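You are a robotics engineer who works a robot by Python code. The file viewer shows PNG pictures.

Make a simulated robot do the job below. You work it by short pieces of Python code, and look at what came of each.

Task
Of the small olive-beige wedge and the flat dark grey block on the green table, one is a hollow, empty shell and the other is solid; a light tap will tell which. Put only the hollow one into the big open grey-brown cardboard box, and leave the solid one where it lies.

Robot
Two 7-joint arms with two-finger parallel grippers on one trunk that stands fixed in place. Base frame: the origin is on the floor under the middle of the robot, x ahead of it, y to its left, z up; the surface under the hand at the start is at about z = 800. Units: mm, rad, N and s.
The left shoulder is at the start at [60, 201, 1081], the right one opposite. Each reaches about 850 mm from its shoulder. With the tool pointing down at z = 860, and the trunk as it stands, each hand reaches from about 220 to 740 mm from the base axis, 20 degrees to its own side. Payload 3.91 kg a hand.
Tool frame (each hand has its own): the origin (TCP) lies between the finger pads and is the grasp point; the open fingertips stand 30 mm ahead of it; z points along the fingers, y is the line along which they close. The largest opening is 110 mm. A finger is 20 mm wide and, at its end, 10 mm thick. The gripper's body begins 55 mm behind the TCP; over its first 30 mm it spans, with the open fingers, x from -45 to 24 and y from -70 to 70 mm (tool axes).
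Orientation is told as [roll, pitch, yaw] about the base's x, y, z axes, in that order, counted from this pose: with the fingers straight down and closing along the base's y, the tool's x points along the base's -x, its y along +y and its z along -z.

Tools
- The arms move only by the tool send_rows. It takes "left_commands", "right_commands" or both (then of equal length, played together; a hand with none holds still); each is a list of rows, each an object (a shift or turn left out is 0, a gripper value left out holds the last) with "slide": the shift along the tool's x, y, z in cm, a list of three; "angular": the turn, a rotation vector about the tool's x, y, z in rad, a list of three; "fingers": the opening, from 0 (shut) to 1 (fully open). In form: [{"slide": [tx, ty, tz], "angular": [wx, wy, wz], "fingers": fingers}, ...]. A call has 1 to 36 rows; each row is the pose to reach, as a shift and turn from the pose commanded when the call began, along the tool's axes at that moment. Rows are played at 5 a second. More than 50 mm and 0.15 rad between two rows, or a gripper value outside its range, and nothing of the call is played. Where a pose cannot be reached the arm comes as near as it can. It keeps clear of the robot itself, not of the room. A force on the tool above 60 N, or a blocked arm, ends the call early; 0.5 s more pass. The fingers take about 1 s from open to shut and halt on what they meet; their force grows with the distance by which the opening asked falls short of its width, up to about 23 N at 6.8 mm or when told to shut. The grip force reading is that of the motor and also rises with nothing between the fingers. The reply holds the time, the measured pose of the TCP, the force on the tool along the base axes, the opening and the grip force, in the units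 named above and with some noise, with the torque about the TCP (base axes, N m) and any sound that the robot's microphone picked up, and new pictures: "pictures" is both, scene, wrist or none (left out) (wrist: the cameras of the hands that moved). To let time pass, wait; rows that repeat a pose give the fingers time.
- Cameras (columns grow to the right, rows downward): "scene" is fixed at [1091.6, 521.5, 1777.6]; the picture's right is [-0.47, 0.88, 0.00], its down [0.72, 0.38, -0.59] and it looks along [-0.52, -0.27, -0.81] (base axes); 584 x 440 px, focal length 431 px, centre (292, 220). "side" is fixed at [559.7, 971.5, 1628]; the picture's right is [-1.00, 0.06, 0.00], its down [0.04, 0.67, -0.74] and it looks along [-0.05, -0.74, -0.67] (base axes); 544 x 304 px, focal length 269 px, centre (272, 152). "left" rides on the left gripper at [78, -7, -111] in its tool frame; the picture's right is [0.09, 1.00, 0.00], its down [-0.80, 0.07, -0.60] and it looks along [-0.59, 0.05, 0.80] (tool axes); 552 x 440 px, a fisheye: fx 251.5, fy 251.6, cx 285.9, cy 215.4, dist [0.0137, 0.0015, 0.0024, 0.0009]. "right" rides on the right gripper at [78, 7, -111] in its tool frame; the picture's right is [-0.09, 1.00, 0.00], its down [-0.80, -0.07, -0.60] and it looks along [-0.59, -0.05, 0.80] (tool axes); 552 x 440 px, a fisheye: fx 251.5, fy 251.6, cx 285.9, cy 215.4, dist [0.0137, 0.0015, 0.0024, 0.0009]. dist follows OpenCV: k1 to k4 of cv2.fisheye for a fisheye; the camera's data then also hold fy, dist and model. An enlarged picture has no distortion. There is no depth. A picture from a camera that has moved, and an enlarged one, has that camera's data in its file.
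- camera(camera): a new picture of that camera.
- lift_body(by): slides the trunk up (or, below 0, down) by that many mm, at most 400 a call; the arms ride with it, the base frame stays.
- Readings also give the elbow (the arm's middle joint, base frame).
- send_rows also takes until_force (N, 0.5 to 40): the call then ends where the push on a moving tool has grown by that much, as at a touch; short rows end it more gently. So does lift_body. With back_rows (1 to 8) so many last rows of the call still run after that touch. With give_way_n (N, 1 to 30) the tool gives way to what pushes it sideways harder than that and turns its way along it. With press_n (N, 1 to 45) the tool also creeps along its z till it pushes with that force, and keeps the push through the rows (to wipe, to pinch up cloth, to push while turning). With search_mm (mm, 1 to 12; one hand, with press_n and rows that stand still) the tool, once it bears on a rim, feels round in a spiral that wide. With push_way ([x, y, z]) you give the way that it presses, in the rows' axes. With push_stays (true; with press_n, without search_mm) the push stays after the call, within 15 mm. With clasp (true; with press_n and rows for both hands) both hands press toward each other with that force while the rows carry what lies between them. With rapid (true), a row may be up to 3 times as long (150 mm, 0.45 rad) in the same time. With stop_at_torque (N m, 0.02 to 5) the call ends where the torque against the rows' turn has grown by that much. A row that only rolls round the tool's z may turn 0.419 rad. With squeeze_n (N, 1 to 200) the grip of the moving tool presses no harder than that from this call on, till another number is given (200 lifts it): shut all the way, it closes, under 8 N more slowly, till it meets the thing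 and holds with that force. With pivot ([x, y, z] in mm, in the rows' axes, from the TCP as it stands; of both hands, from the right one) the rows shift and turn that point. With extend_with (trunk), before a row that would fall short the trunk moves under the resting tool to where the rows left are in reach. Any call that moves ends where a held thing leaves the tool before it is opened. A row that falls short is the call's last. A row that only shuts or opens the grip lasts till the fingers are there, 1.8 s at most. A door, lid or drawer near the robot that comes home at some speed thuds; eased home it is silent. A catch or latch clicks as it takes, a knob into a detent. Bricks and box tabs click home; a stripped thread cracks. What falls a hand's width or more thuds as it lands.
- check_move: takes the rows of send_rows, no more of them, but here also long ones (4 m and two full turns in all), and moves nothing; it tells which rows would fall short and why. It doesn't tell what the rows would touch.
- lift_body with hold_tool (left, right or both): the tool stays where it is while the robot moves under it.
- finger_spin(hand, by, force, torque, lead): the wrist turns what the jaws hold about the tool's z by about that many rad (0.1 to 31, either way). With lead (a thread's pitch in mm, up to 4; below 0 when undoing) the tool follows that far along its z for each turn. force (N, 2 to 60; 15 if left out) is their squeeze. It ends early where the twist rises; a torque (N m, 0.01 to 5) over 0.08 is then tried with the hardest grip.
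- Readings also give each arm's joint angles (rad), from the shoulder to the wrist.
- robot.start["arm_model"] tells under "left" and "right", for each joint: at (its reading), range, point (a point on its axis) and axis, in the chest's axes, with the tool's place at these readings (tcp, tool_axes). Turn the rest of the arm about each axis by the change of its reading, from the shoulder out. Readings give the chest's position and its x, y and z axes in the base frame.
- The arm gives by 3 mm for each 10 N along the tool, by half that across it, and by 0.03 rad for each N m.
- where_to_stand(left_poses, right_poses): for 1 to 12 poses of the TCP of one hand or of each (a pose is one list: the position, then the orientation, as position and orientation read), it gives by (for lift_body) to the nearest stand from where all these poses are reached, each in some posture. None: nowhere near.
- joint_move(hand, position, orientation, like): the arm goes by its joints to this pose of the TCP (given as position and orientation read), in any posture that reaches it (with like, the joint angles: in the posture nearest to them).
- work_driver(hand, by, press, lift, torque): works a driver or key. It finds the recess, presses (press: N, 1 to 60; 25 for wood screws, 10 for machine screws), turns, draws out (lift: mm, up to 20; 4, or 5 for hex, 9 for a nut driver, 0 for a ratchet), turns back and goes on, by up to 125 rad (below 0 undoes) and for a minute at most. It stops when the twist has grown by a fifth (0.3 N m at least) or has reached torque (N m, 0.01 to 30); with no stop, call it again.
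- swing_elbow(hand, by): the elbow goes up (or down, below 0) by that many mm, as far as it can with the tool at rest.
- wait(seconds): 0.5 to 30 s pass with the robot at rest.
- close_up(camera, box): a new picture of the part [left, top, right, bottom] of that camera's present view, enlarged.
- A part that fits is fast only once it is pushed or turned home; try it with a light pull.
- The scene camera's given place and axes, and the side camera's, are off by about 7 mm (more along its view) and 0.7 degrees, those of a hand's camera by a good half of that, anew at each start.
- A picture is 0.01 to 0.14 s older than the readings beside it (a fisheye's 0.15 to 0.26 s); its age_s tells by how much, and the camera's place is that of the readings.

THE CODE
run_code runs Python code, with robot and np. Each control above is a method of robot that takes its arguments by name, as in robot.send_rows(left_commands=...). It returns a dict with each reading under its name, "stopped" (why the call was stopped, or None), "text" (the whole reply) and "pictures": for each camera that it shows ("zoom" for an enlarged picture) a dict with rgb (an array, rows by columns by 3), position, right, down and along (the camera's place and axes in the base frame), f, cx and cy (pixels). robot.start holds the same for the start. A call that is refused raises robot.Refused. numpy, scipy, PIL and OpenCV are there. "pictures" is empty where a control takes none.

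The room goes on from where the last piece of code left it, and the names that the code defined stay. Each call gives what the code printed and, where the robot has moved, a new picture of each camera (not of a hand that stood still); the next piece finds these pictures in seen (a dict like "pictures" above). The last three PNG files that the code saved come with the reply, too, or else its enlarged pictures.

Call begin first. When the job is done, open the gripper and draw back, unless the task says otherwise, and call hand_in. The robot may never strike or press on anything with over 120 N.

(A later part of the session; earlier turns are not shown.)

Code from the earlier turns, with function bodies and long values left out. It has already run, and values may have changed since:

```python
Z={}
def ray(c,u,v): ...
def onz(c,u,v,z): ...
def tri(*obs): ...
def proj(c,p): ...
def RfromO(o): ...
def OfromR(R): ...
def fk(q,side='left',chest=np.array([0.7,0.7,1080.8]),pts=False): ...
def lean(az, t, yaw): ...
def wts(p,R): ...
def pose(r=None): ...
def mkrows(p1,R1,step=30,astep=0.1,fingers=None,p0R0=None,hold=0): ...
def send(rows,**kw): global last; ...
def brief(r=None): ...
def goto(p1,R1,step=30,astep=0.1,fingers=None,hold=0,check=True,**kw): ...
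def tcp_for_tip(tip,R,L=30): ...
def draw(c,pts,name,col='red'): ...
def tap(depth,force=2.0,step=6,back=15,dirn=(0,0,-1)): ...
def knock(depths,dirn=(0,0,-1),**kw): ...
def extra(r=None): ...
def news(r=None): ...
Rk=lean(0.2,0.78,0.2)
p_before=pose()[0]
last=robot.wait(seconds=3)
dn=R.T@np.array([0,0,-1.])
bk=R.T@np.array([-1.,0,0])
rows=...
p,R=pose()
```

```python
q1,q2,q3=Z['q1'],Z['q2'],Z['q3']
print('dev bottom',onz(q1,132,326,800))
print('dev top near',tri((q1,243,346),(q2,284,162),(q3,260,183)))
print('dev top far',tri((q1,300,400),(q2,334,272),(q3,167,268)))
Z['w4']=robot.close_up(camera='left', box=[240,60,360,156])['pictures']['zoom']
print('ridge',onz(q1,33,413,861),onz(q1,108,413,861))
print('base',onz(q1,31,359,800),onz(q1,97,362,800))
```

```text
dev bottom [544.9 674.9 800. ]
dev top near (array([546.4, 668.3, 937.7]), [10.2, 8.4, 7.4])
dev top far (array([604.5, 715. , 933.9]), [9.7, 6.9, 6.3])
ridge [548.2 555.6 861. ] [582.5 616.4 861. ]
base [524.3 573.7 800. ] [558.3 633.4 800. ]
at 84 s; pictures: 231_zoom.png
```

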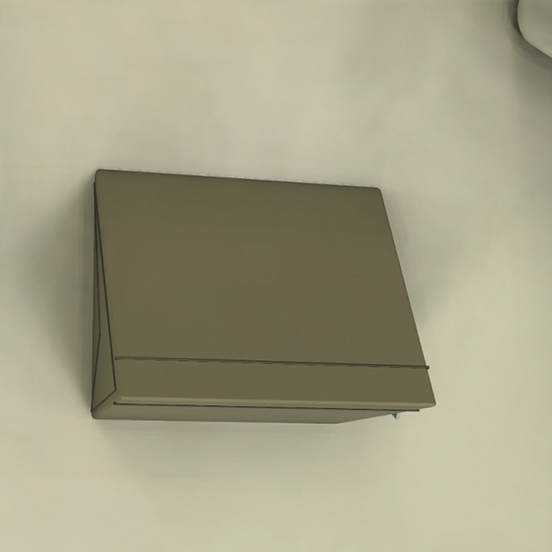

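```python
def wedge(c,pts):
    return [onz(c,u,v,z) for u,v,z in pts]
w4=Z['w4']
print(wedge(w4,[(120,399,861),(436,403,861),(98,170,800),(379,188,800),(92,416,800)]))
e=np.array([0.495,0.869,0]);e/=np.linalg.norm(e)
yw=-np.arctan2(e[0],e[1])
Rs=lean(np.arctan2(e[1],e[0]),0.2,yw)
endR=np.array([549.,558,0])
tip=endR-e*44+[0,0,890]
goto(tcp_for_tip(tip,Rs),Rs,step=20)
tip[2]=820
goto(tcp_for_tip(tip,Rs),Rs,step=10,until_force=3);print(last['stopped'],last['left_position'])
Z['n2']=robot.close_up(camera='scene', box=[380,275,440,335])['pictures']['zoom']
knock([46,0,0],dirn=e);print(last['text'])
Z['n3']=robot.close_up(camera='scene', box=[380,275,440,335])['pictures']['zoom']
```

```text
[array([548.7, 558.1, 861. ]), array([583.3, 617.8, 861. ]), array([523.8, 573.5, 800. ]), array([558.6, 632.5, 800. ]), array([573.6, 543.4, 800. ])]
check: every row is in reach
check: every row is in reach
None [524.7, 515.1, 850.8]
time_s: 89.7
left_position: [524.9, 516.6, 851.6]
left_orientation: [0.204, -0.005, -0.518]
left_wrist_force: [0.0, 0.3, 0.3]
left_wrist_torque: [-0.05, 0.03, 0.0]
left_opening: 0.0
left_grip_force: 17.8
left_joint angles: [0.468, 0.833, -0.14, 1.274, -0.435, 0.709, -0.796]
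left_elbow: [281.1, 384.7, 1255.9]
right_position: [374.0, 47.8, 1240.4]
right_orientation: [-0.002, 0.003, 0.0]
right_wrist_force: [0.2, 0.0, -0.9]
right_wrist_torque: [0.01, 0.02, 0.01]
right_opening: 110.2
right_grip_force: 0.1
right_joint angles: [-0.888, 0.51, -0.058, 1.178, -0.206, 1.716, 0.831]
right_elbow: [162.9, -182.2, 1401.5]
left joints allow a turn about the tool's z of: [2.443, -4.538]
trunk travel left (down, up): [-525.0, 65.0]
chest position: [2.8, 0.8, 1080.7]
chest axes: [[1.0, 0.0001, -0.0021], [-0.0001, 1.0, -0.0015], [0.0021, 0.0015, 1.0]]
at 90 s; pictures: scene, left, side, 236_zoom.png, 238_zoom.png
```

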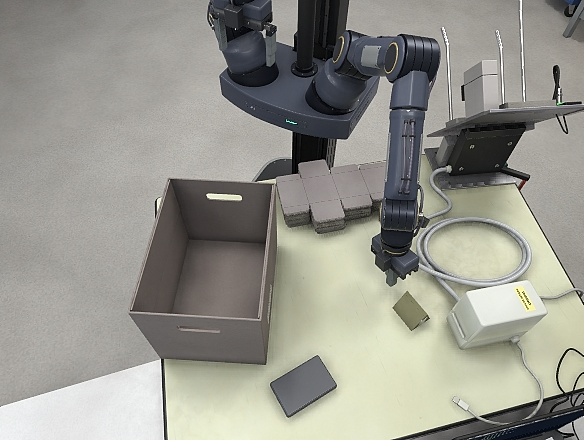

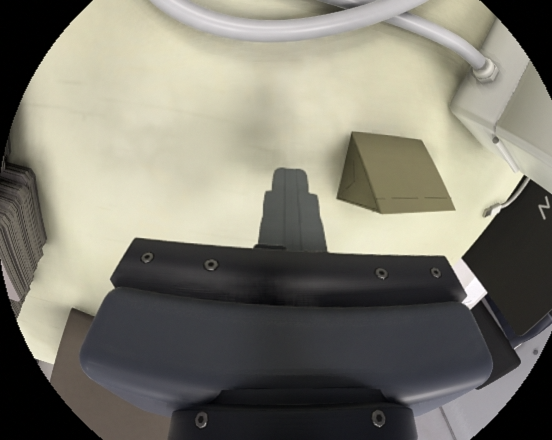

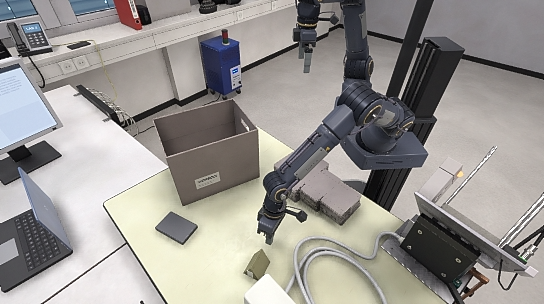

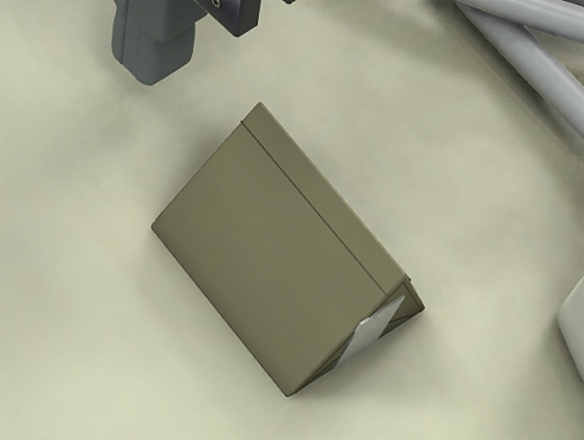

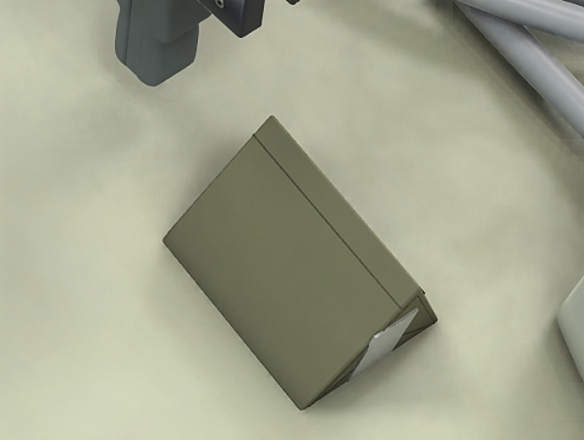

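```python
np.set_printoptions(precision=2, suppress=True)
knock([12,24,32],dirn=e)
b0=np.array(robot.wait(seconds=8)['left_mean force']);print('free',b0,b0@e)
Z['n4']=robot.close_up(camera='scene', box=[380,275,440,335])['pictures']['zoom']
knock(list(np.arange(1,10)*1.0),dirn=e,until_force=0.5);print(last['stopped'],news())
last=robot.wait(seconds=8);b1=np.array(last['left_mean force']);print('touching',b1,b1@e)
Z['n5']=robot.close_up(camera='scene', box=[380,275,440,335])['pictures']['zoom']
```

```text
free [-0.04  0.04 -0.12] 0.014958608914053482
None []
touching [-0.05  0.08 -0.04] 0.04476583697073358
at 109 s; pictures: scene, left, side, 242_zoom.png, 245_zoom.png
```

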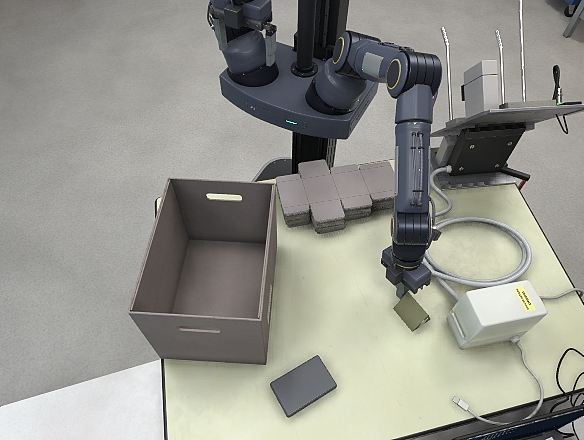

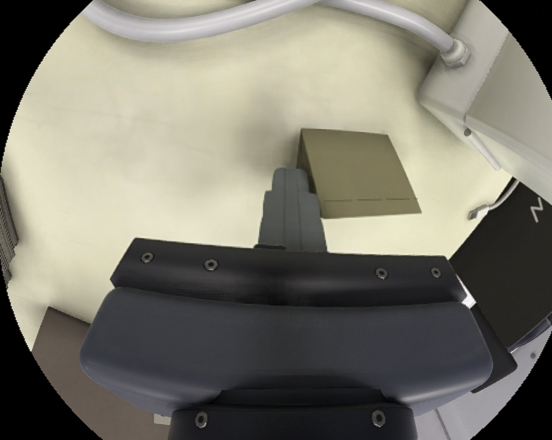

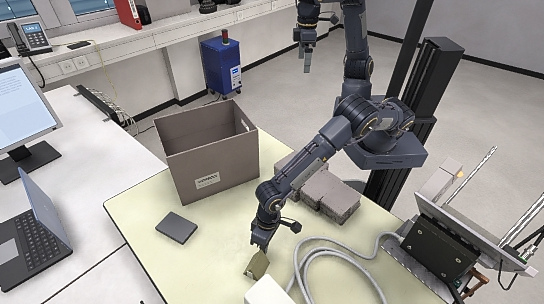

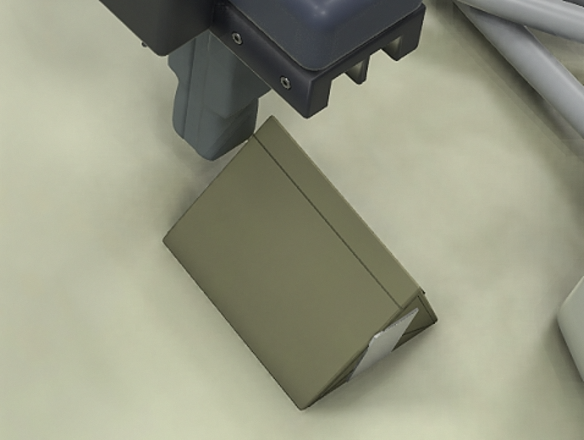

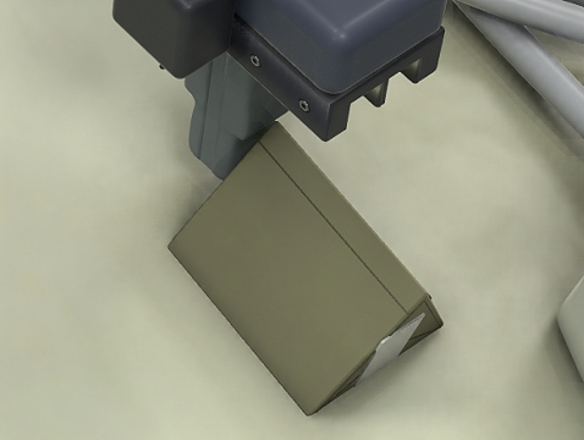

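```python
np.set_printoptions(precision=1, suppress=True)
knock([-15],dirn=e)
p,R=pose();goto(p+[0,0,90],R,step=20)
n=np.array([e[1],-e[0],0])
lv=0.05*e+0.08*n
Rg=lean(np.arctan2(lv[1],lv[0]),np.linalg.norm(lv),yw)
Gc=np.array([570,595.5,853.])
goto(Gc+[-8,-8,100],Rg,step=15,fingers=0.92,hold=3);brief()
Z['w5']=robot.close_up(camera='left', box=[220,45,380,173])['pictures']['zoom']
print(robot.check_move(left_commands=mkrows(Gc,Rg,step=10))['text'])
```

```text
check: every row is in reach
check: every row is in reach
time_s: 112.5
left_position: [560.3, 588.6, 950.9]
left_orientation: [0.052, -0.075, -0.513]
left_wrist_force: [0.6, 1.1, 0.2]
left_mean force: [0.31, 0.14, 0.22]
left_wrist_torque: [0.0, 0.0, 0.01]
left_opening: 101.6
left_grip_force: 0.1
left_joint angles: [0.613, 0.935, 0.007, 0.627, -0.25, 1.297, -1.105]
left_elbow: [282.5, 415.3, 1216.3]
left joints allow a turn about the tool's z of: [1.92, -4.363]
chest position: [1.5, 1.4, 1081.3]
every row is in reach
at 113 s; pictures: scene, left, side, 252_zoom.png
```

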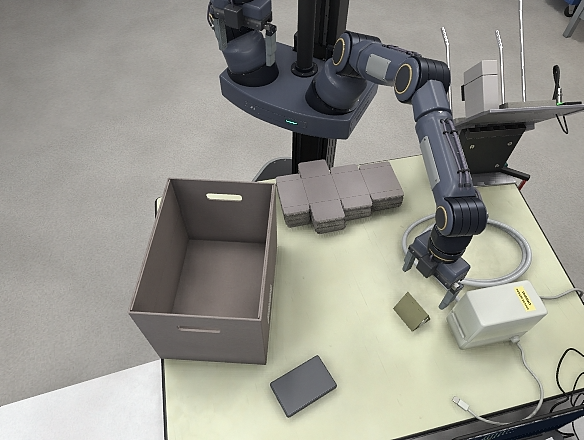

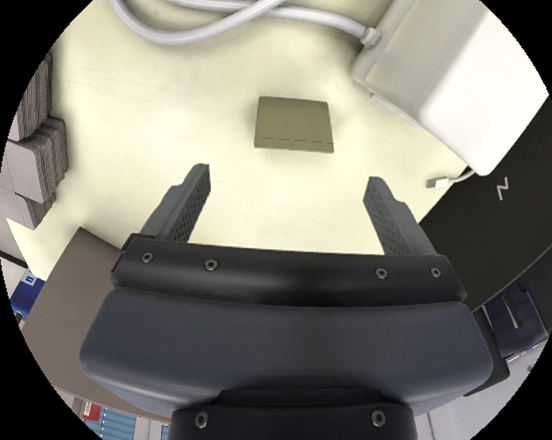

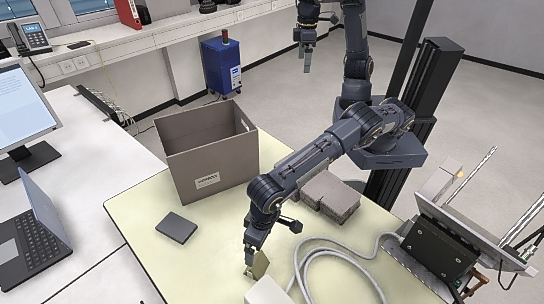

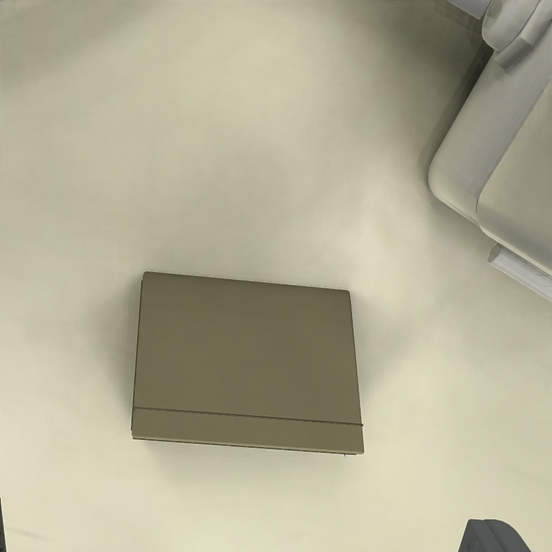

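```python
w5=Z['w5']
P=wedge(w5,[(134,434,861),(363,450,861),(144,272,800),(350,291,800)]);print(P)
cen=(P[0]+P[1])/2;d=P[1]-P[0];print(cen,np.linalg.norm(d),-np.arctan2(d[0],d[1]),yw)
Gc=np.array([cen[0],cen[1],853.])
goto(Gc+[0,0,55],Rg,step=12,fingers=0.86,check=False)
goto(Gc,Rg,step=6,until_force=2.5,check=False);brief()
robot.close_up(camera='scene', box=[380,250,500,350])
robot.close_up(camera='side', box=[220,215,320,304])
```

```text
[array([553.4, 568.5, 861. ]), array([587.4, 628. , 861. ]), array([528.8, 582.4, 800. ]), array([563.4, 643. , 800. ])]
[570.4 598.2 861. ] 68.58104083734763 -0.519651397033124 -0.5177818586126866
time_s: 116.7
left_position: [568.6, 596.0, 850.0]
left_orientation: [0.049, -0.088, -0.522]
left_wrist_force: [-0.2, 0.0, 0.8]
left_wrist_torque: [0.02, 0.01, 0.0]
left_opening: 95.0
left_grip_force: 0.1
left_joint angles: [0.663, 1.134, 0.014, 0.532, -0.239, 1.183, -1.141]
left_elbow: [301.5, 430.7, 1149.1]
left joints allow a turn about the tool's z of: [1.92, -4.363]
chest position: [1.7, 1.4, 1081.3]
at 117 s; pictures: scene, left, side, 257_zoom.png, 258_zoom.png
```

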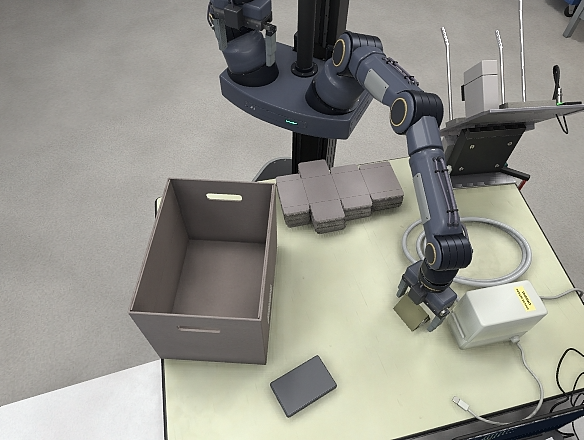

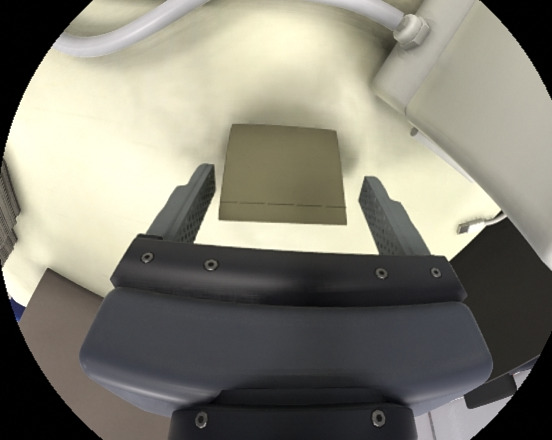

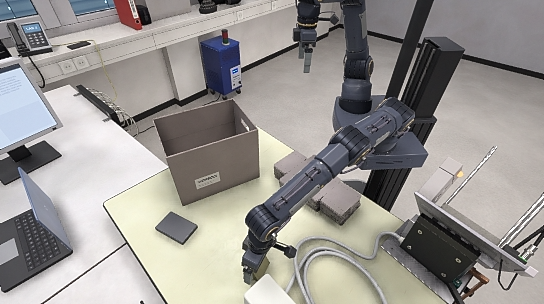

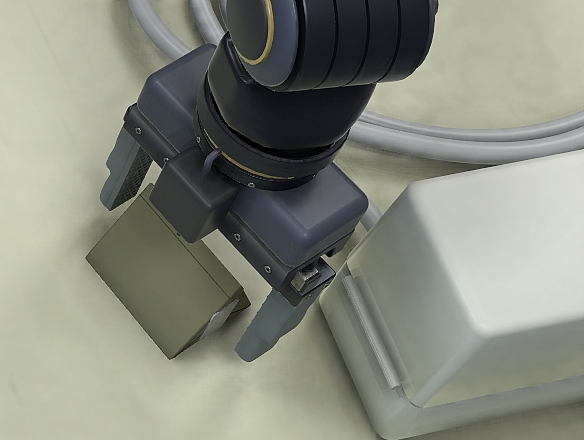

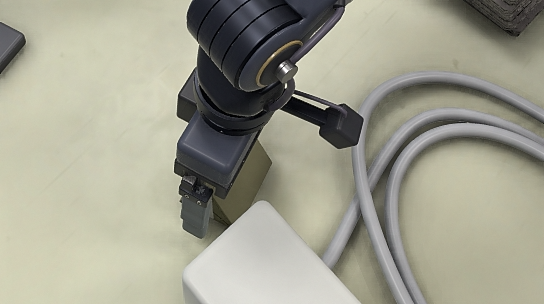

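```python
np.set_printoptions(precision=2, suppress=True)
f0=np.array(robot.wait(seconds=6)['left_mean force'])
send([{'fingers':0.0,'slide':[0,-0.1,0]}]*8,squeeze_n=6);brief()
p,R=pose()
goto(p+[-3,-6,30],R,step=6,check=False)
p,R=pose()
goto(p+[-20,-30,90],R,step=15,check=False)
last=robot.wait(seconds=8);brief()
print('weight',f0,last['left_mean force'])
robot.close_up(camera='scene', box=[360,230,480,330])
```

```text
time_s: 124.8
left_position: [570.1, 597.0, 851.8]
left_orientation: [0.039, -0.086, -0.522]
left_wrist_force: [-0.1, 0.8, -1.5]
left_mean force: [-0.1, 0.0, 0.08]
left_wrist_torque: [-0.01, 0.01, -0.01]
left_opening: 70.6
left_grip_force: 4.6
left_joint angles: [0.663, 1.148, 0.014, 0.501, -0.237, 1.21, -1.143]
left_elbow: [303.7, 428.4, 1145.6]
left joints allow a turn about the tool's z of: [1.92, -4.363]
chest position: [1.6, 1.4, 1081.3]
time_s: 135.9
left_position: [556.0, 575.0, 931.0]
left_orientation: [0.042, -0.083, -0.522]
left_wrist_force: [0.7, -0.2, 0.6]
left_mean force: [0.05, -0.05, -0.01]
left_wrist_torque: [0.0, -0.02, -0.01]
left_opening: 0.1
left_grip_force: 17.5
left_joint angles: [0.609, 0.918, 0.005, 0.735, -0.243, 1.216, -1.089]
left_elbow: [280.3, 417.6, 1219.5]
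chest position: [3.1, 1.7, 1081.3]
weight [0.03 0.01 0.14] [0.05, -0.05, -0.01]
at 136 s; pictures: scene, left, side, 265_zoom.png
```

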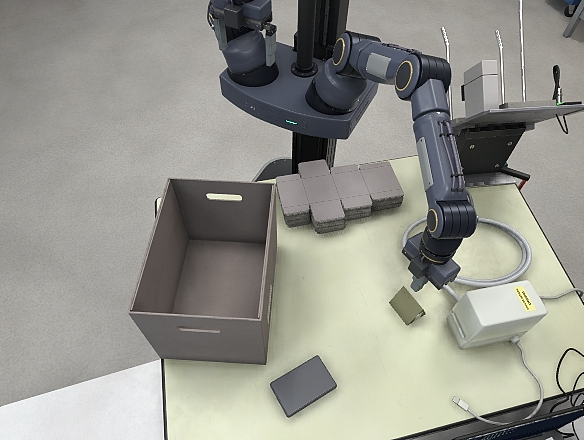

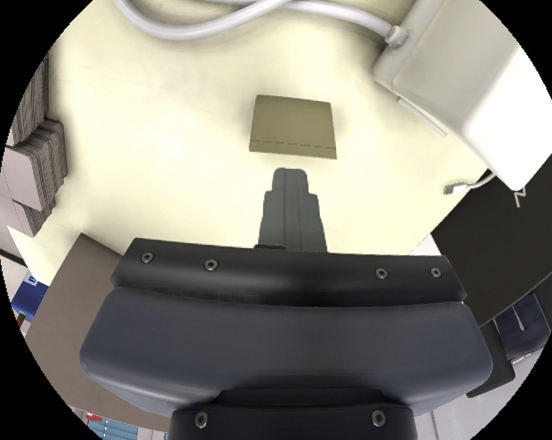

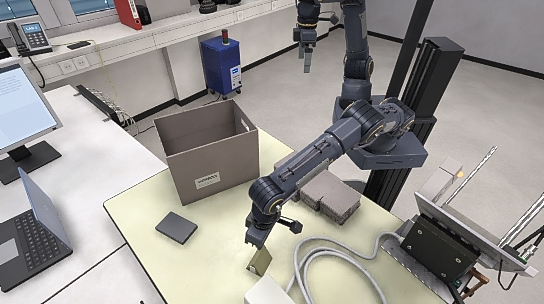

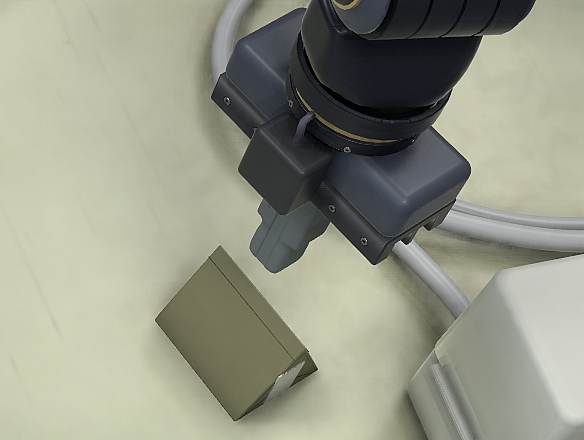

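```python
np.set_printoptions(precision=1, suppress=True)
send([{'fingers':0.88}]*3,squeeze_n=200);print(last['left_opening'],last['left_grip_force'])
Z['w6']=robot.close_up(camera='left', box=[220,65,370,185])['pictures']['zoom']
Z['n6']=robot.close_up(camera='scene', box=[380,275,440,335])['pictures']['zoom']
```

```text
96.6 0.0
at 138 s; pictures: scene, left, side, 268_zoom.png, 269_zoom.png
```

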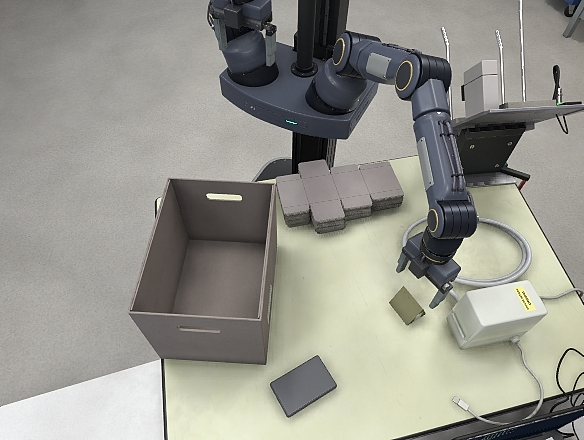

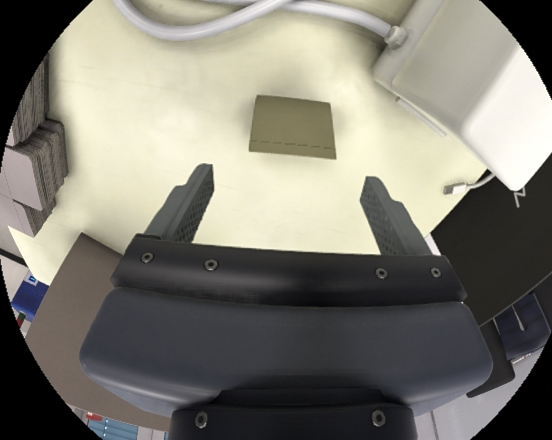

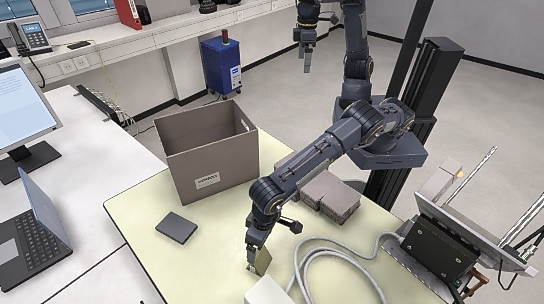

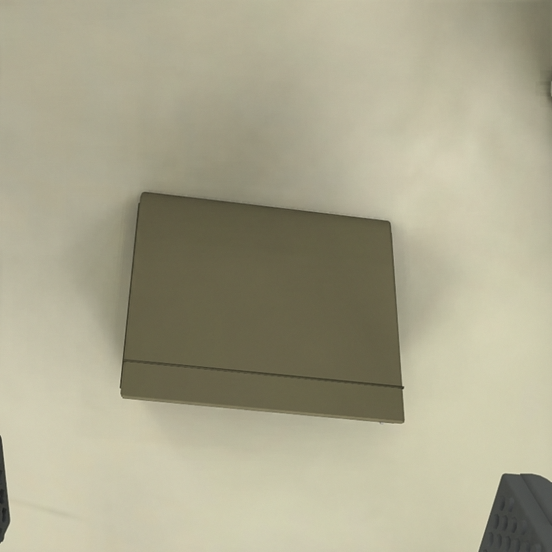

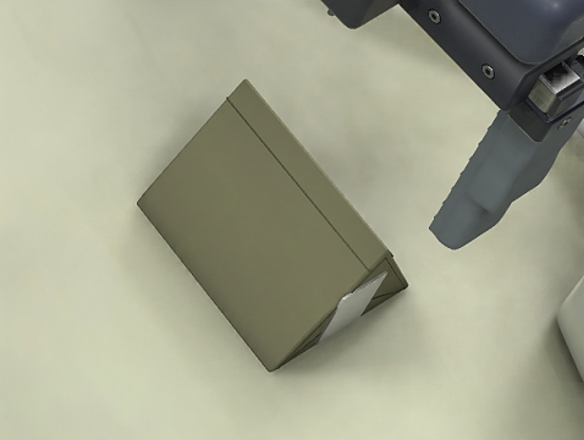

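```python
w6=Z['w6']
P=wedge(w6,[(121,395,861),(403,421,861),(141,193,800),(390,222,800)]);print(P)
cen=(P[0]+P[1])/2;d=P[1]-P[0];yw=-np.arctan2(d[0],d[1]);print(cen,np.linalg.norm(d),yw)
e=np.r_[d[:2],0];e/=np.linalg.norm(e);n=np.array([e[1],-e[0],0])
lv=0.015*e+0.08*n
Rg=lean(np.arctan2(lv[1],lv[0]),np.linalg.norm(lv),yw)
Gc=np.array([cen[0],cen[1],843.])-e*1.5
print(robot.check_move(left_commands=mkrows(Gc,Rg,step=10))['text'])
goto(Gc+[0,0,62],Rg,step=12,check=False)
goto(Gc,Rg,step=6,until_force=2.5,check=False);print(last['stopped'],last['left_position'])
send([{'fingers':0.0}]*8,squeeze_n=13);brief()
robot.close_up(camera='left', box=[190,100,390,260])
p,R=pose()
goto(p+[0,0,15],R,step=3,check=False,hold=5);brief()
robot.close_up(camera='left', box=[190,100,390,260])
robot.close_up(camera='scene', box=[370,260,460,345])
```

```text
[array([545.7, 552.6, 861. ]), array([581.5, 611.3, 861. ]), array([521.3, 567.4, 800. ]), array([557.2, 626.7, 800. ])]
[563.6 581.9 861. ] 68.74734007361225 -0.5463327035487348
every row is in reach
None [564.1, 579.3, 843.1]
time_s: 144.8
left_position: [564.0, 579.7, 843.1]
left_orientation: [0.012, -0.078, -0.547]
left_wrist_force: [0.2, 0.2, 1.3]
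left_mean force: [0.13, -0.07, 0.57]
left_wrist_torque: [-0.06, -0.03, 0.02]
left_opening: 68.1
left_grip_force: 12.4
left_joint angles: [0.653, 1.114, 0.012, 0.607, -0.236, 1.171, -1.143]
left_elbow: [298.0, 425.4, 1158.1]
left joints allow a turn about the tool's z of: [1.92, -4.363]
chest position: [3.1, 1.7, 1081.3]
time_s: 147.1
left_position: [564.6, 580.6, 858.5]
left_orientation: [0.012, -0.079, -0.545]
left_wrist_force: [0.7, 0.2, 0.0]
left_mean force: [0.02, 0.1, -0.17]
left_wrist_torque: [-0.01, 0.0, 0.0]
left_opening: 68.1
left_grip_force: 12.6
left_joint angles: [0.646, 1.091, 0.01, 0.604, -0.236, 1.197, -1.141]
left_elbow: [298.8, 425.1, 1166.7]
left joints allow a turn about the tool's z of: [1.92, -4.363]
chest position: [3.1, 1.7, 1081.3]
at 147 s; pictures: scene, left, side, 275_zoom.png, 277_zoom.png, 278_zoom.png
```

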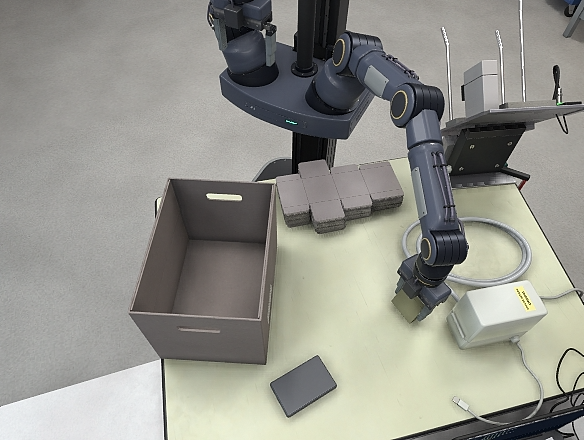

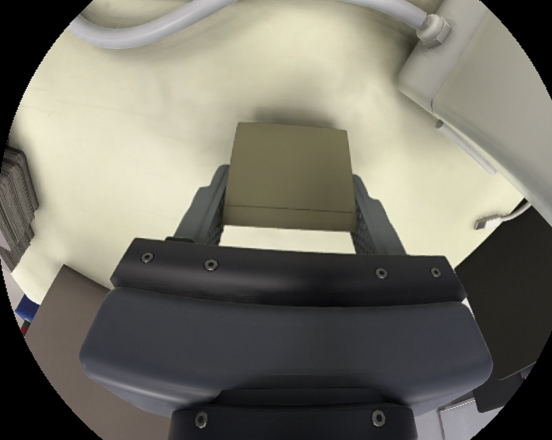

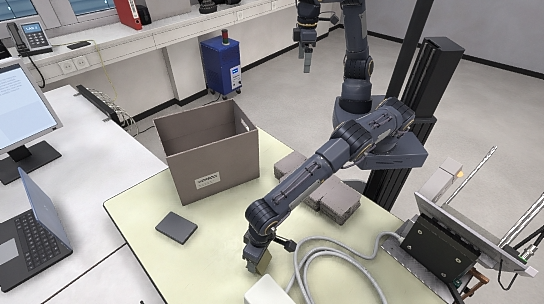

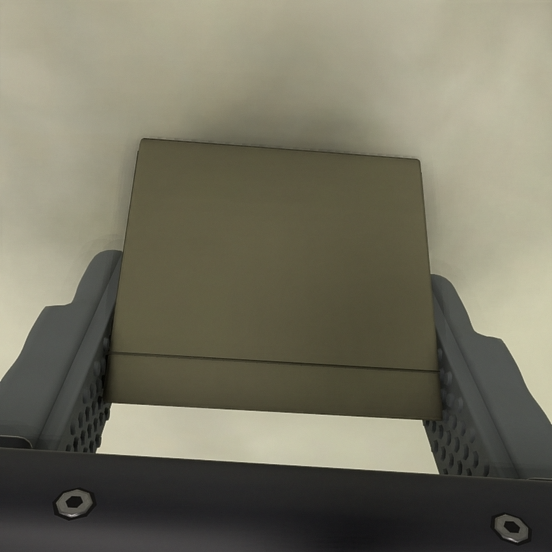

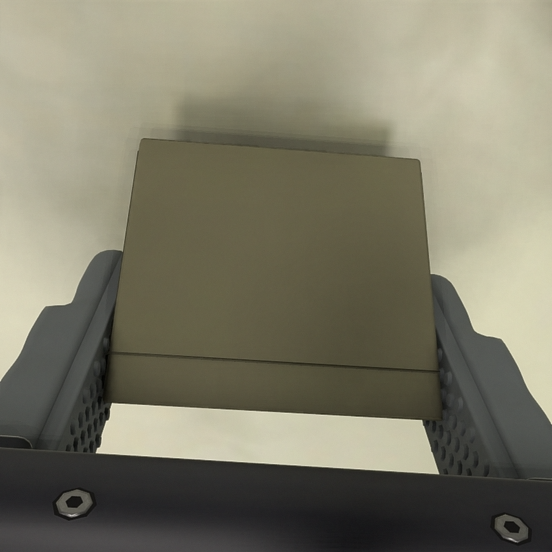

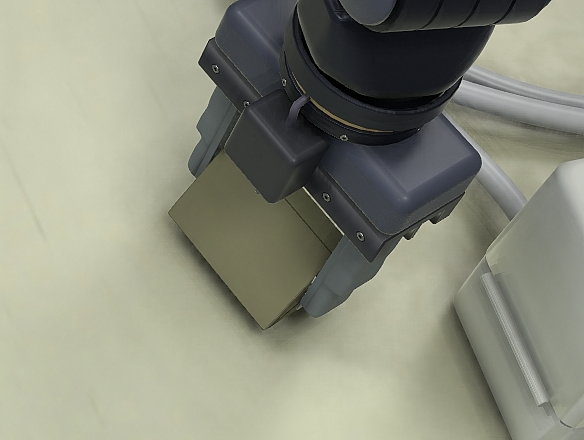

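```python
np.set_printoptions(precision=2, suppress=True)
last=robot.wait(seconds=12);print(last['left_mean force'],last['left_opening'],last['left_grip_force'])
p,R=pose()
goto([520,500,980],R,step=15);print(last['stopped'],last['left_opening'])
goto([490,440,1130],lean(0.3,0.1,0.0),step=20);brief()
```

```text
[-0.01, -0.05, -0.16] 68.0 12.9
check: every row is in reach
None 68.0
check: every row is in reach
time_s: 164.1
left_position: [490.3, 438.3, 1128.0]
left_orientation: [0.031, -0.099, -0.004]
left_wrist_force: [0.6, 0.4, -1.0]
left_wrist_torque: [-0.01, 0.01, 0.01]
left_opening: 68.0
left_grip_force: 12.9
left_joint angles: [0.237, 0.349, -0.101, 1.23, -0.298, 1.347, -0.314]
left_elbow: [169.4, 335.7, 1371.3]
left joints allow a turn about the tool's z of: [2.793, -3.491]
chest position: [1.6, 0.7, 1080.8]
at 164 s; pictures: scene, left, side
```

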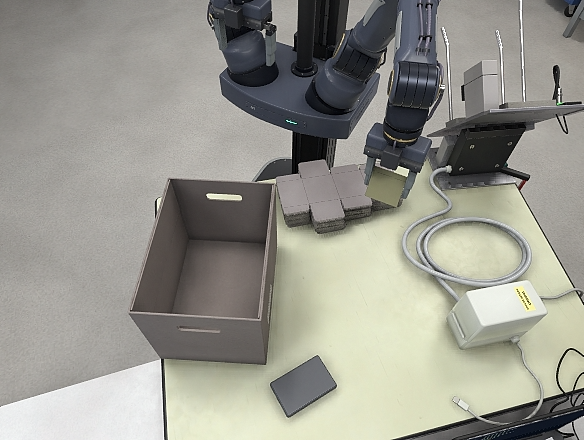

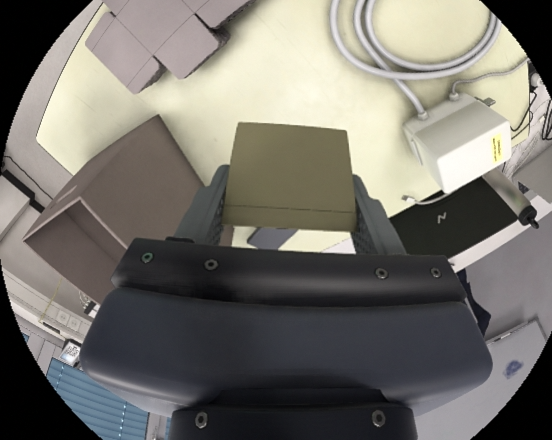

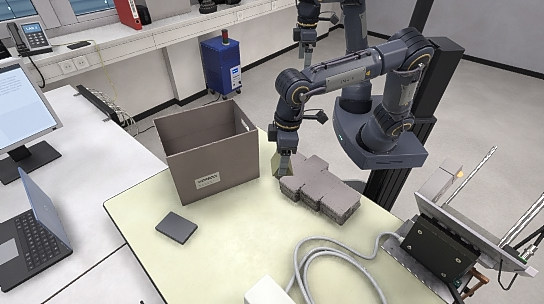

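```python
np.set_printoptions(precision=1, suppress=True)
c=seen['left']
print('D',onz(c,79,199,1053),'C',onz(c,25,240,1053),'Dbot',onz(c,158,115,800))
Z['x1']=robot.close_up(camera='left', box=[10,95,210,290])['pictures']['zoom']
pr,Rr=np.array(last['right_position']),RfromO(last['right_orientation'])
rows=mkrows([340,-220,1240],Rr,step=25,p0R0=(pr,Rr))
ck=robot.check_move(right_commands=rows)['text'];print(ck)
if ck.startswith('every'):
    last=robot.send_rows(right_commands=rows);print(last['right_position'],last['stopped'])
    last=robot.lift_body(by=60);brief()
```

```text
D [ 550.8  217.1 1053. ] C [ 642.1   27.2 1053. ] Dbot [553.2 213.7 800. ]
every row is in reach
[339.4, -220.0, 1240.7] None
time_s: 168.7
left_position: [489.6, 437.5, 1187.9]
left_orientation: [0.031, -0.098, -0.005]
left_wrist_force: [-1.2, 0.7, -0.6]
left_wrist_torque: [0.0, -0.03, 0.03]
left_opening: 68.0
left_grip_force: 12.6
left_joint angles: [0.244, 0.349, -0.089, 1.225, -0.302, 1.353, -0.312]
left_elbow: [172.3, 336.0, 1429.2]
chest position: [1.9, 0.4, 1139.1]
at 169 s; pictures: scene, right, left, side, 286_zoom.png
```

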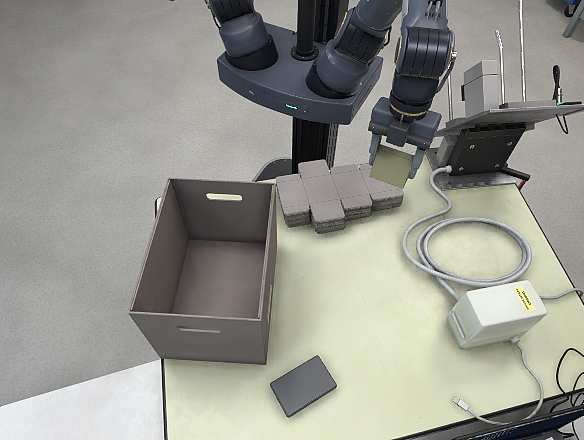

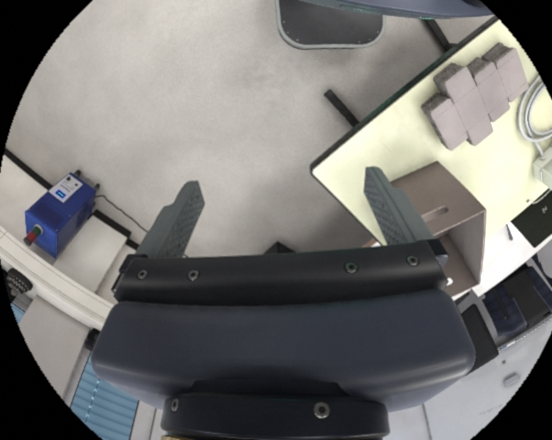

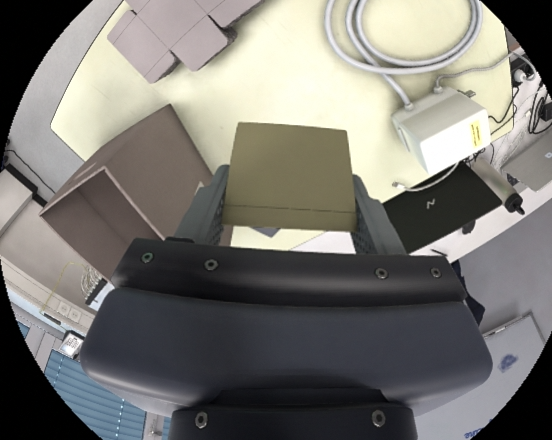

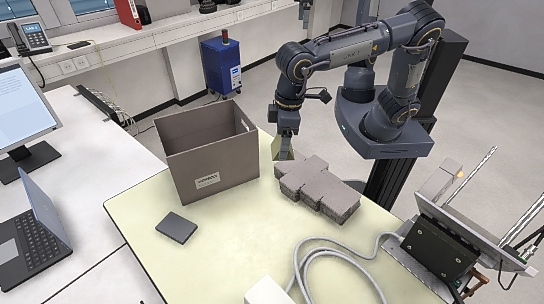

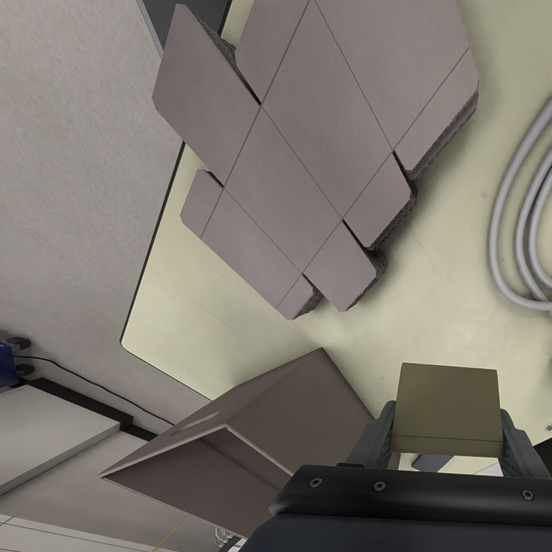

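```python
c=seen['left'];x1=Z['x1']
print(tri((c,105,167),(x1,228,425),(seen['right'],486,207)),tri((c,40,214),(x1,100,476)))
D=np.array([552,213,1053.]);uu=np.array([290,132,0.]);uu/=np.linalg.norm(uu);vv=np.array([-uu[1],uu[0],0])
S=np.array([60.6,200.6,1139.6])
def elbow_top(W):
    d=np.linalg.norm(W-S);a=(W-S)/d;x=(338**2-312**2+d*d)/(2*d);r=np.sqrt(max(338**2-x*x,0))
    up=np.array([0,0,1.])-a*a[2];up/=np.linalg.norm(up);return S+a*x+up*r,d
rimpts=np.array([D-vv*s for s in np.arange(0,237,2)]+[D+uu*s for s in np.arange(0,320,2)])
def clear(E,W):
    seg=np.array([W+(E-W)*t for t in np.linspace(0,1,80)])
    return np.min(np.linalg.norm(seg[:,None]-rimpts[None],axis=2))
for wz in (1053,1070,1085,1100):
  for v in (-105,-85):
    out=[]
    for u in (55,65,75,85,95):
        W=D+uu*u+vv*v;W[2]=wz;E,d=elbow_top(W);out.append((u,int(d),int(clear(E,W))))
    print(wz,v,out)
robot.close_up(camera='side', box=[255,20,385,130])
```

```text
(array([ 554.1,  209.7, 1041.4]), [1.3, 3.6, 4.5]) (array([ 641.2,   17.8, 1053.7]), [2.4, 2.4])
1053 -105 [(55, 594, 33), (65, 602, 37), (75, 611, 40), (85, 620, 41), (95, 628, 41)]
1053 -85 [(55, 584, 34), (65, 593, 39), (75, 602, 42), (85, 610, 44), (95, 619, 46)]
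1070 -105 [(55, 592, 46), (65, 600, 50), (75, 609, 53), (85, 618, 55), (95, 626, 55)]
1070 -85 [(55, 582, 47), (65, 591, 51), (75, 599, 55), (85, 608, 58), (95, 617, 59)]
1085 -105 [(55, 590, 57), (65, 599, 62), (75, 607, 65), (85, 616, 67), (95, 625, 68)]
1085 -85 [(55, 580, 58), (65, 589, 63), (75, 598, 67), (85, 607, 70), (95, 616, 71)]
1100 -105 [(55, 589, 69), (65, 598, 73), (75, 606, 77), (85, 615, 79), (95, 624, 80)]
1100 -85 [(55, 579, 70), (65, 588, 74), (75, 597, 78), (85, 606, 81), (95, 614, 83)]
at 169 s; pictures: 291_zoom.png
```

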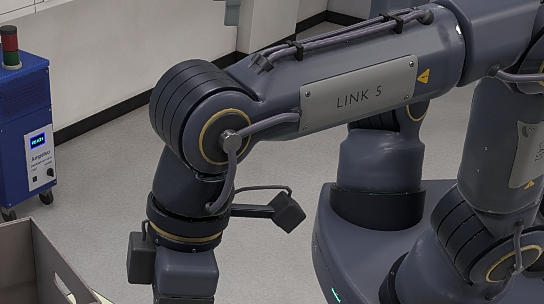

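```python
az=np.arctan2(uu[1],uu[0])
def boxpt(u,v,z):
    q=D+uu*u+vv*v;q[2]=z;return q
goto([540,290,1160],lean(az,0.05,-1.4),step=20,astep=0.1);print(last['stopped'],last['left_opening'])
Rp=lean(az,0.06,az-np.pi)
goto(boxpt(80,-102,1130),Rp,step=15,astep=0.1,hold=2);brief()
Z['y1']=robot.close_up(camera='scene', box=[110,100,330,380])['pictures']['zoom']
```

```text
check: every row is in reach
None 68.0
check: every row is in reach
time_s: 176.0
left_position: [665.3, 155.2, 1127.1]
left_orientation: [0.002, 0.054, -2.716]
left_wrist_force: [-0.7, -0.5, 0.0]
left_mean force: [0.13, -0.14, -0.34]
left_wrist_torque: [-0.01, 0.01, 0.02]
left_opening: 68.0
left_grip_force: 12.4
left_joint angles: [-0.098, 1.056, 0.353, 0.541, -0.677, 1.62, -2.457]
left_elbow: [353.5, 228.2, 1303.4]
left joints allow a turn about the tool's z of: [0.524, -5.585]
chest position: [3.9, -0.8, 1139.7]
at 176 s; pictures: scene, left, side, 296_zoom.png
```

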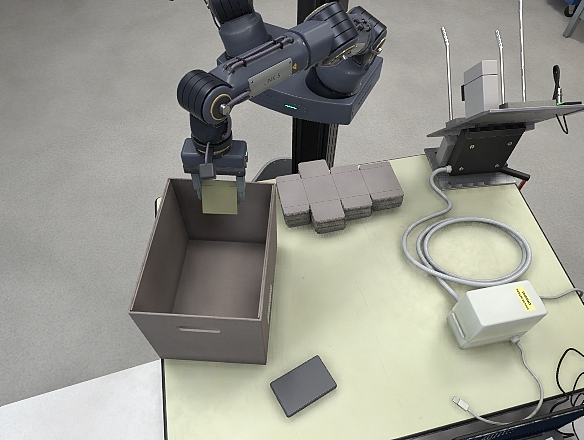

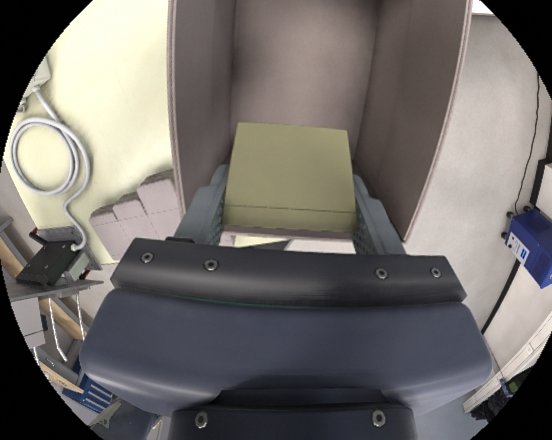

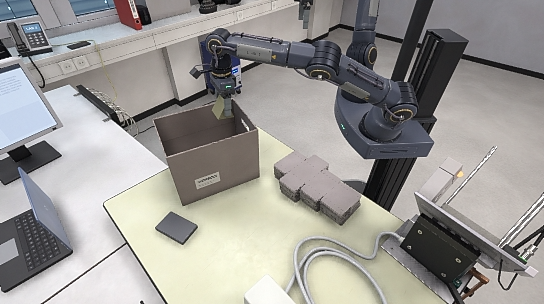

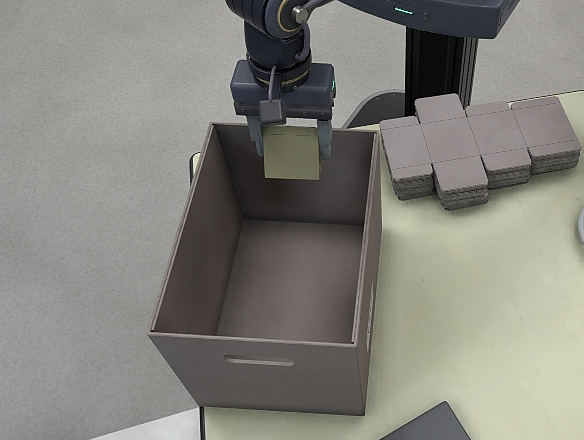

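```python
c=seen['left']
for nme,(u,v) in dict(left1=(175,100),left2=(181,190),right1=(456,80),right2=(420,200),near=(290,231),cornerC=(407,238)).items():
    q=onz(c,u,v,1050)-D;print(nme,round(q@uu),round(q@vv))
Rp=lean(az,0.02,az-np.pi)
goto(boxpt(84,-103,1075),Rp,step=8,until_force=3);print(last['stopped'],last['left_position'],last['left_elbow'])
robot.close_up(camera='scene', box=[130,100,330,300])
robot.close_up(camera='side', box=[160,50,320,170])
```

```text
left1 126 -8
left2 45 -6
right1 172 -234
right2 54 -233
near 7 -110
cornerC 7 -236
check: every row is in reach
None [672.8, 152.6, 1078.1] [363.7, 234.8, 1283.9]
at 179 s; pictures: scene, left, side, 300_zoom.png, 301_zoom.png
```

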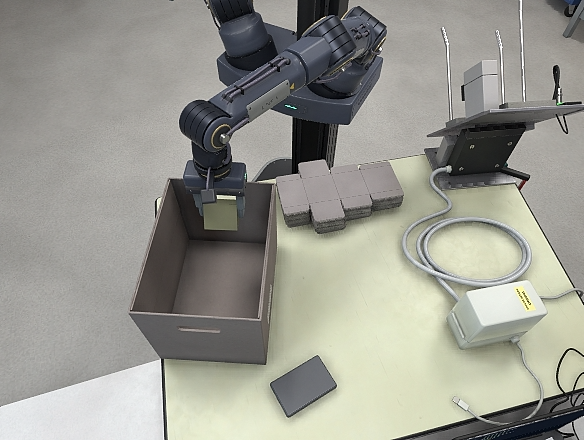

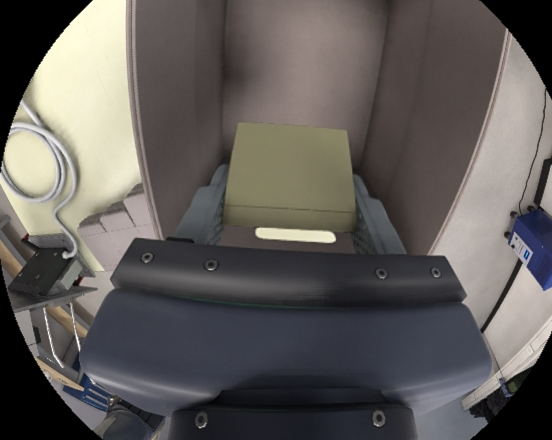

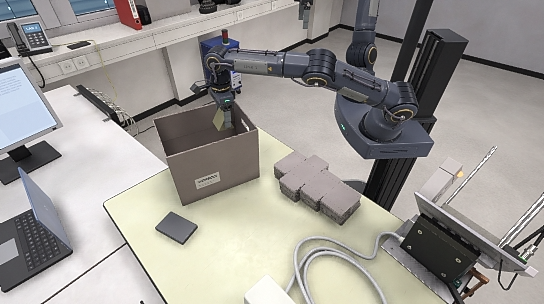

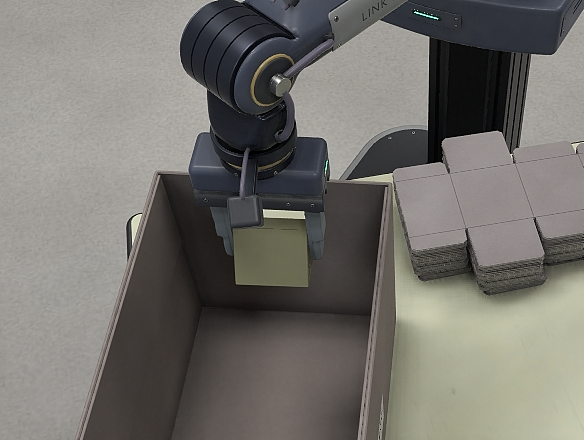

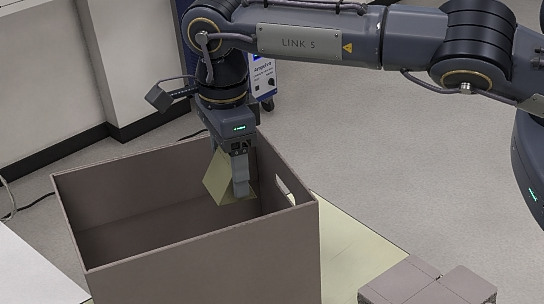

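```python
def arm_clear():
    p,R=pose();W=p-R[:,2]*205
    _,_,P=fk(last['left_joint angles'],chest=np.array(last['chest position']),pts=True)
    return p,P[3],P[5],round(clear(P[3],P[5]),1),round(clear(P[3],W),1)
goto(boxpt(84,-103,1000),Rp,step=8,until_force=3);print(last['stopped'],arm_clear())
if not last['stopped']:
    goto(boxpt(84,-103,925),Rp,step=8,until_force=3);print(last['stopped'],arm_clear())
brief()
robot.close_up(camera='scene', box=[130,110,330,310])
robot.close_up(camera='side', box=[170,70,310,175])
```

```text
check: every row is in reach
None (array([669.2, 155.2, 998.4]), array([ 372.9,  244.5, 1266.4]), array([ 664.3,  150.6, 1206.3]), np.float64(167.8), np.float64(165.7))
check: every row is in reach
None (array([670.3, 153.7, 926.3]), array([ 386.1,  242.2, 1228.8]), array([ 668.8,  150.9, 1133.6]), np.float64(106.0), np.float64(104.3))
time_s: 185.3
left_position: [670.3, 153.7, 926.3]
left_orientation: [0.0, 0.012, -2.716]
left_wrist_force: [-0.3, -0.1, -0.2]
left_wrist_torque: [0.01, 0.02, 0.0]
left_opening: 68.0
left_grip_force: 12.7
left_joint angles: [0.031, 1.278, 0.305, 0.723, -0.689, 1.25, -2.398]
left_elbow: [380.4, 241.9, 1227.3]
left joints allow a turn about the tool's z of: [0.698, -5.76]
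chest position: [4.0, -0.7, 1139.7]
at 185 s; pictures: scene, left, side, 307_zoom.png, 308_zoom.png
```

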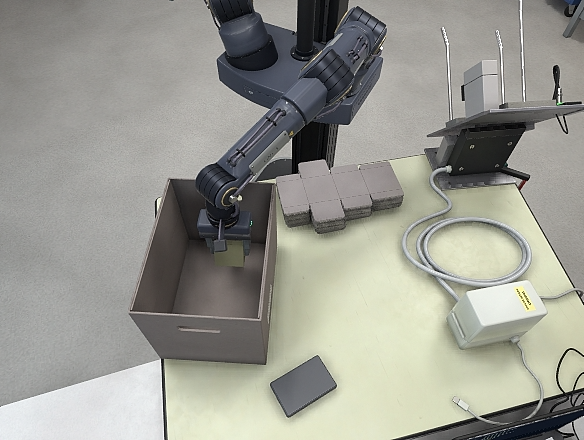

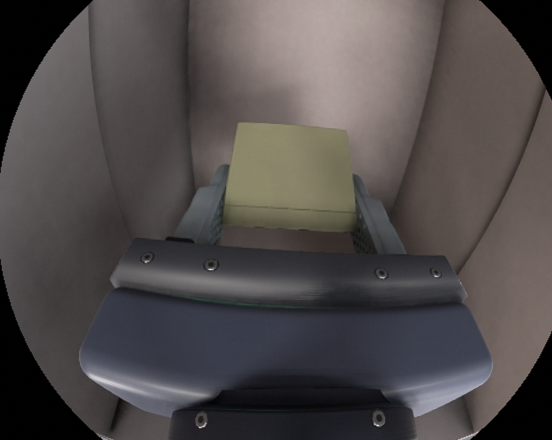

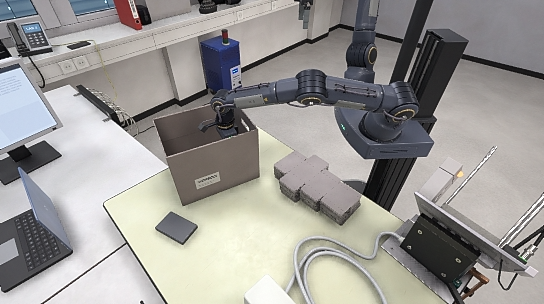

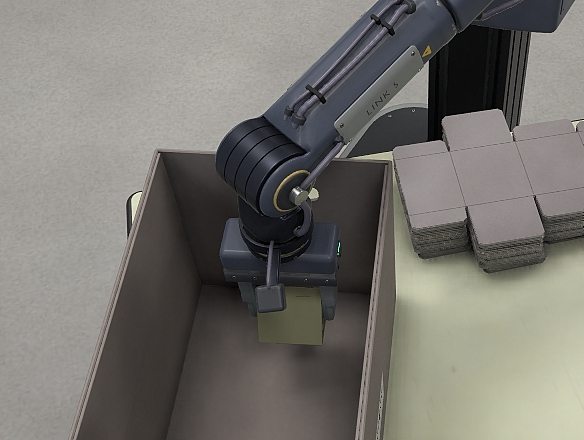

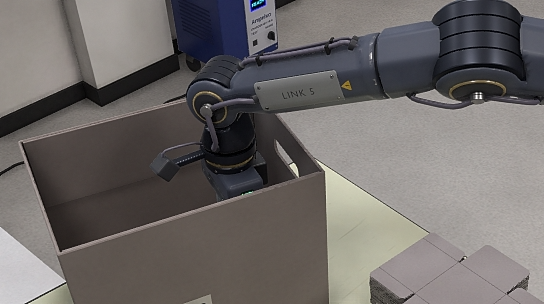

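```python
last=robot.swing_elbow(hand='left',by=18);print(news(),arm_clear())
goto(boxpt(84,-103,885),Rp,step=5,until_force=2);print(last['stopped'],arm_clear())
robot.close_up(camera='scene', box=[160,130,300,290])
robot.close_up(camera='side', box=[190,80,290,155])
```

```text
[] (array([670.8, 154.3, 926.1]), array([ 383.8,  224.5, 1239.8]), array([ 668.2,  152.3, 1133.6]), np.float64(107.1), np.float64(105.3))
check: every row is in reach
None (array([671. , 152.7, 883.5]), array([ 390.1,  221.8, 1217.9]), array([ 666.4,  150. , 1092.2]), np.float64(72.6), np.float64(70.5))
at 189 s; pictures: scene, left, side, 313_zoom.png, 314_zoom.png
```

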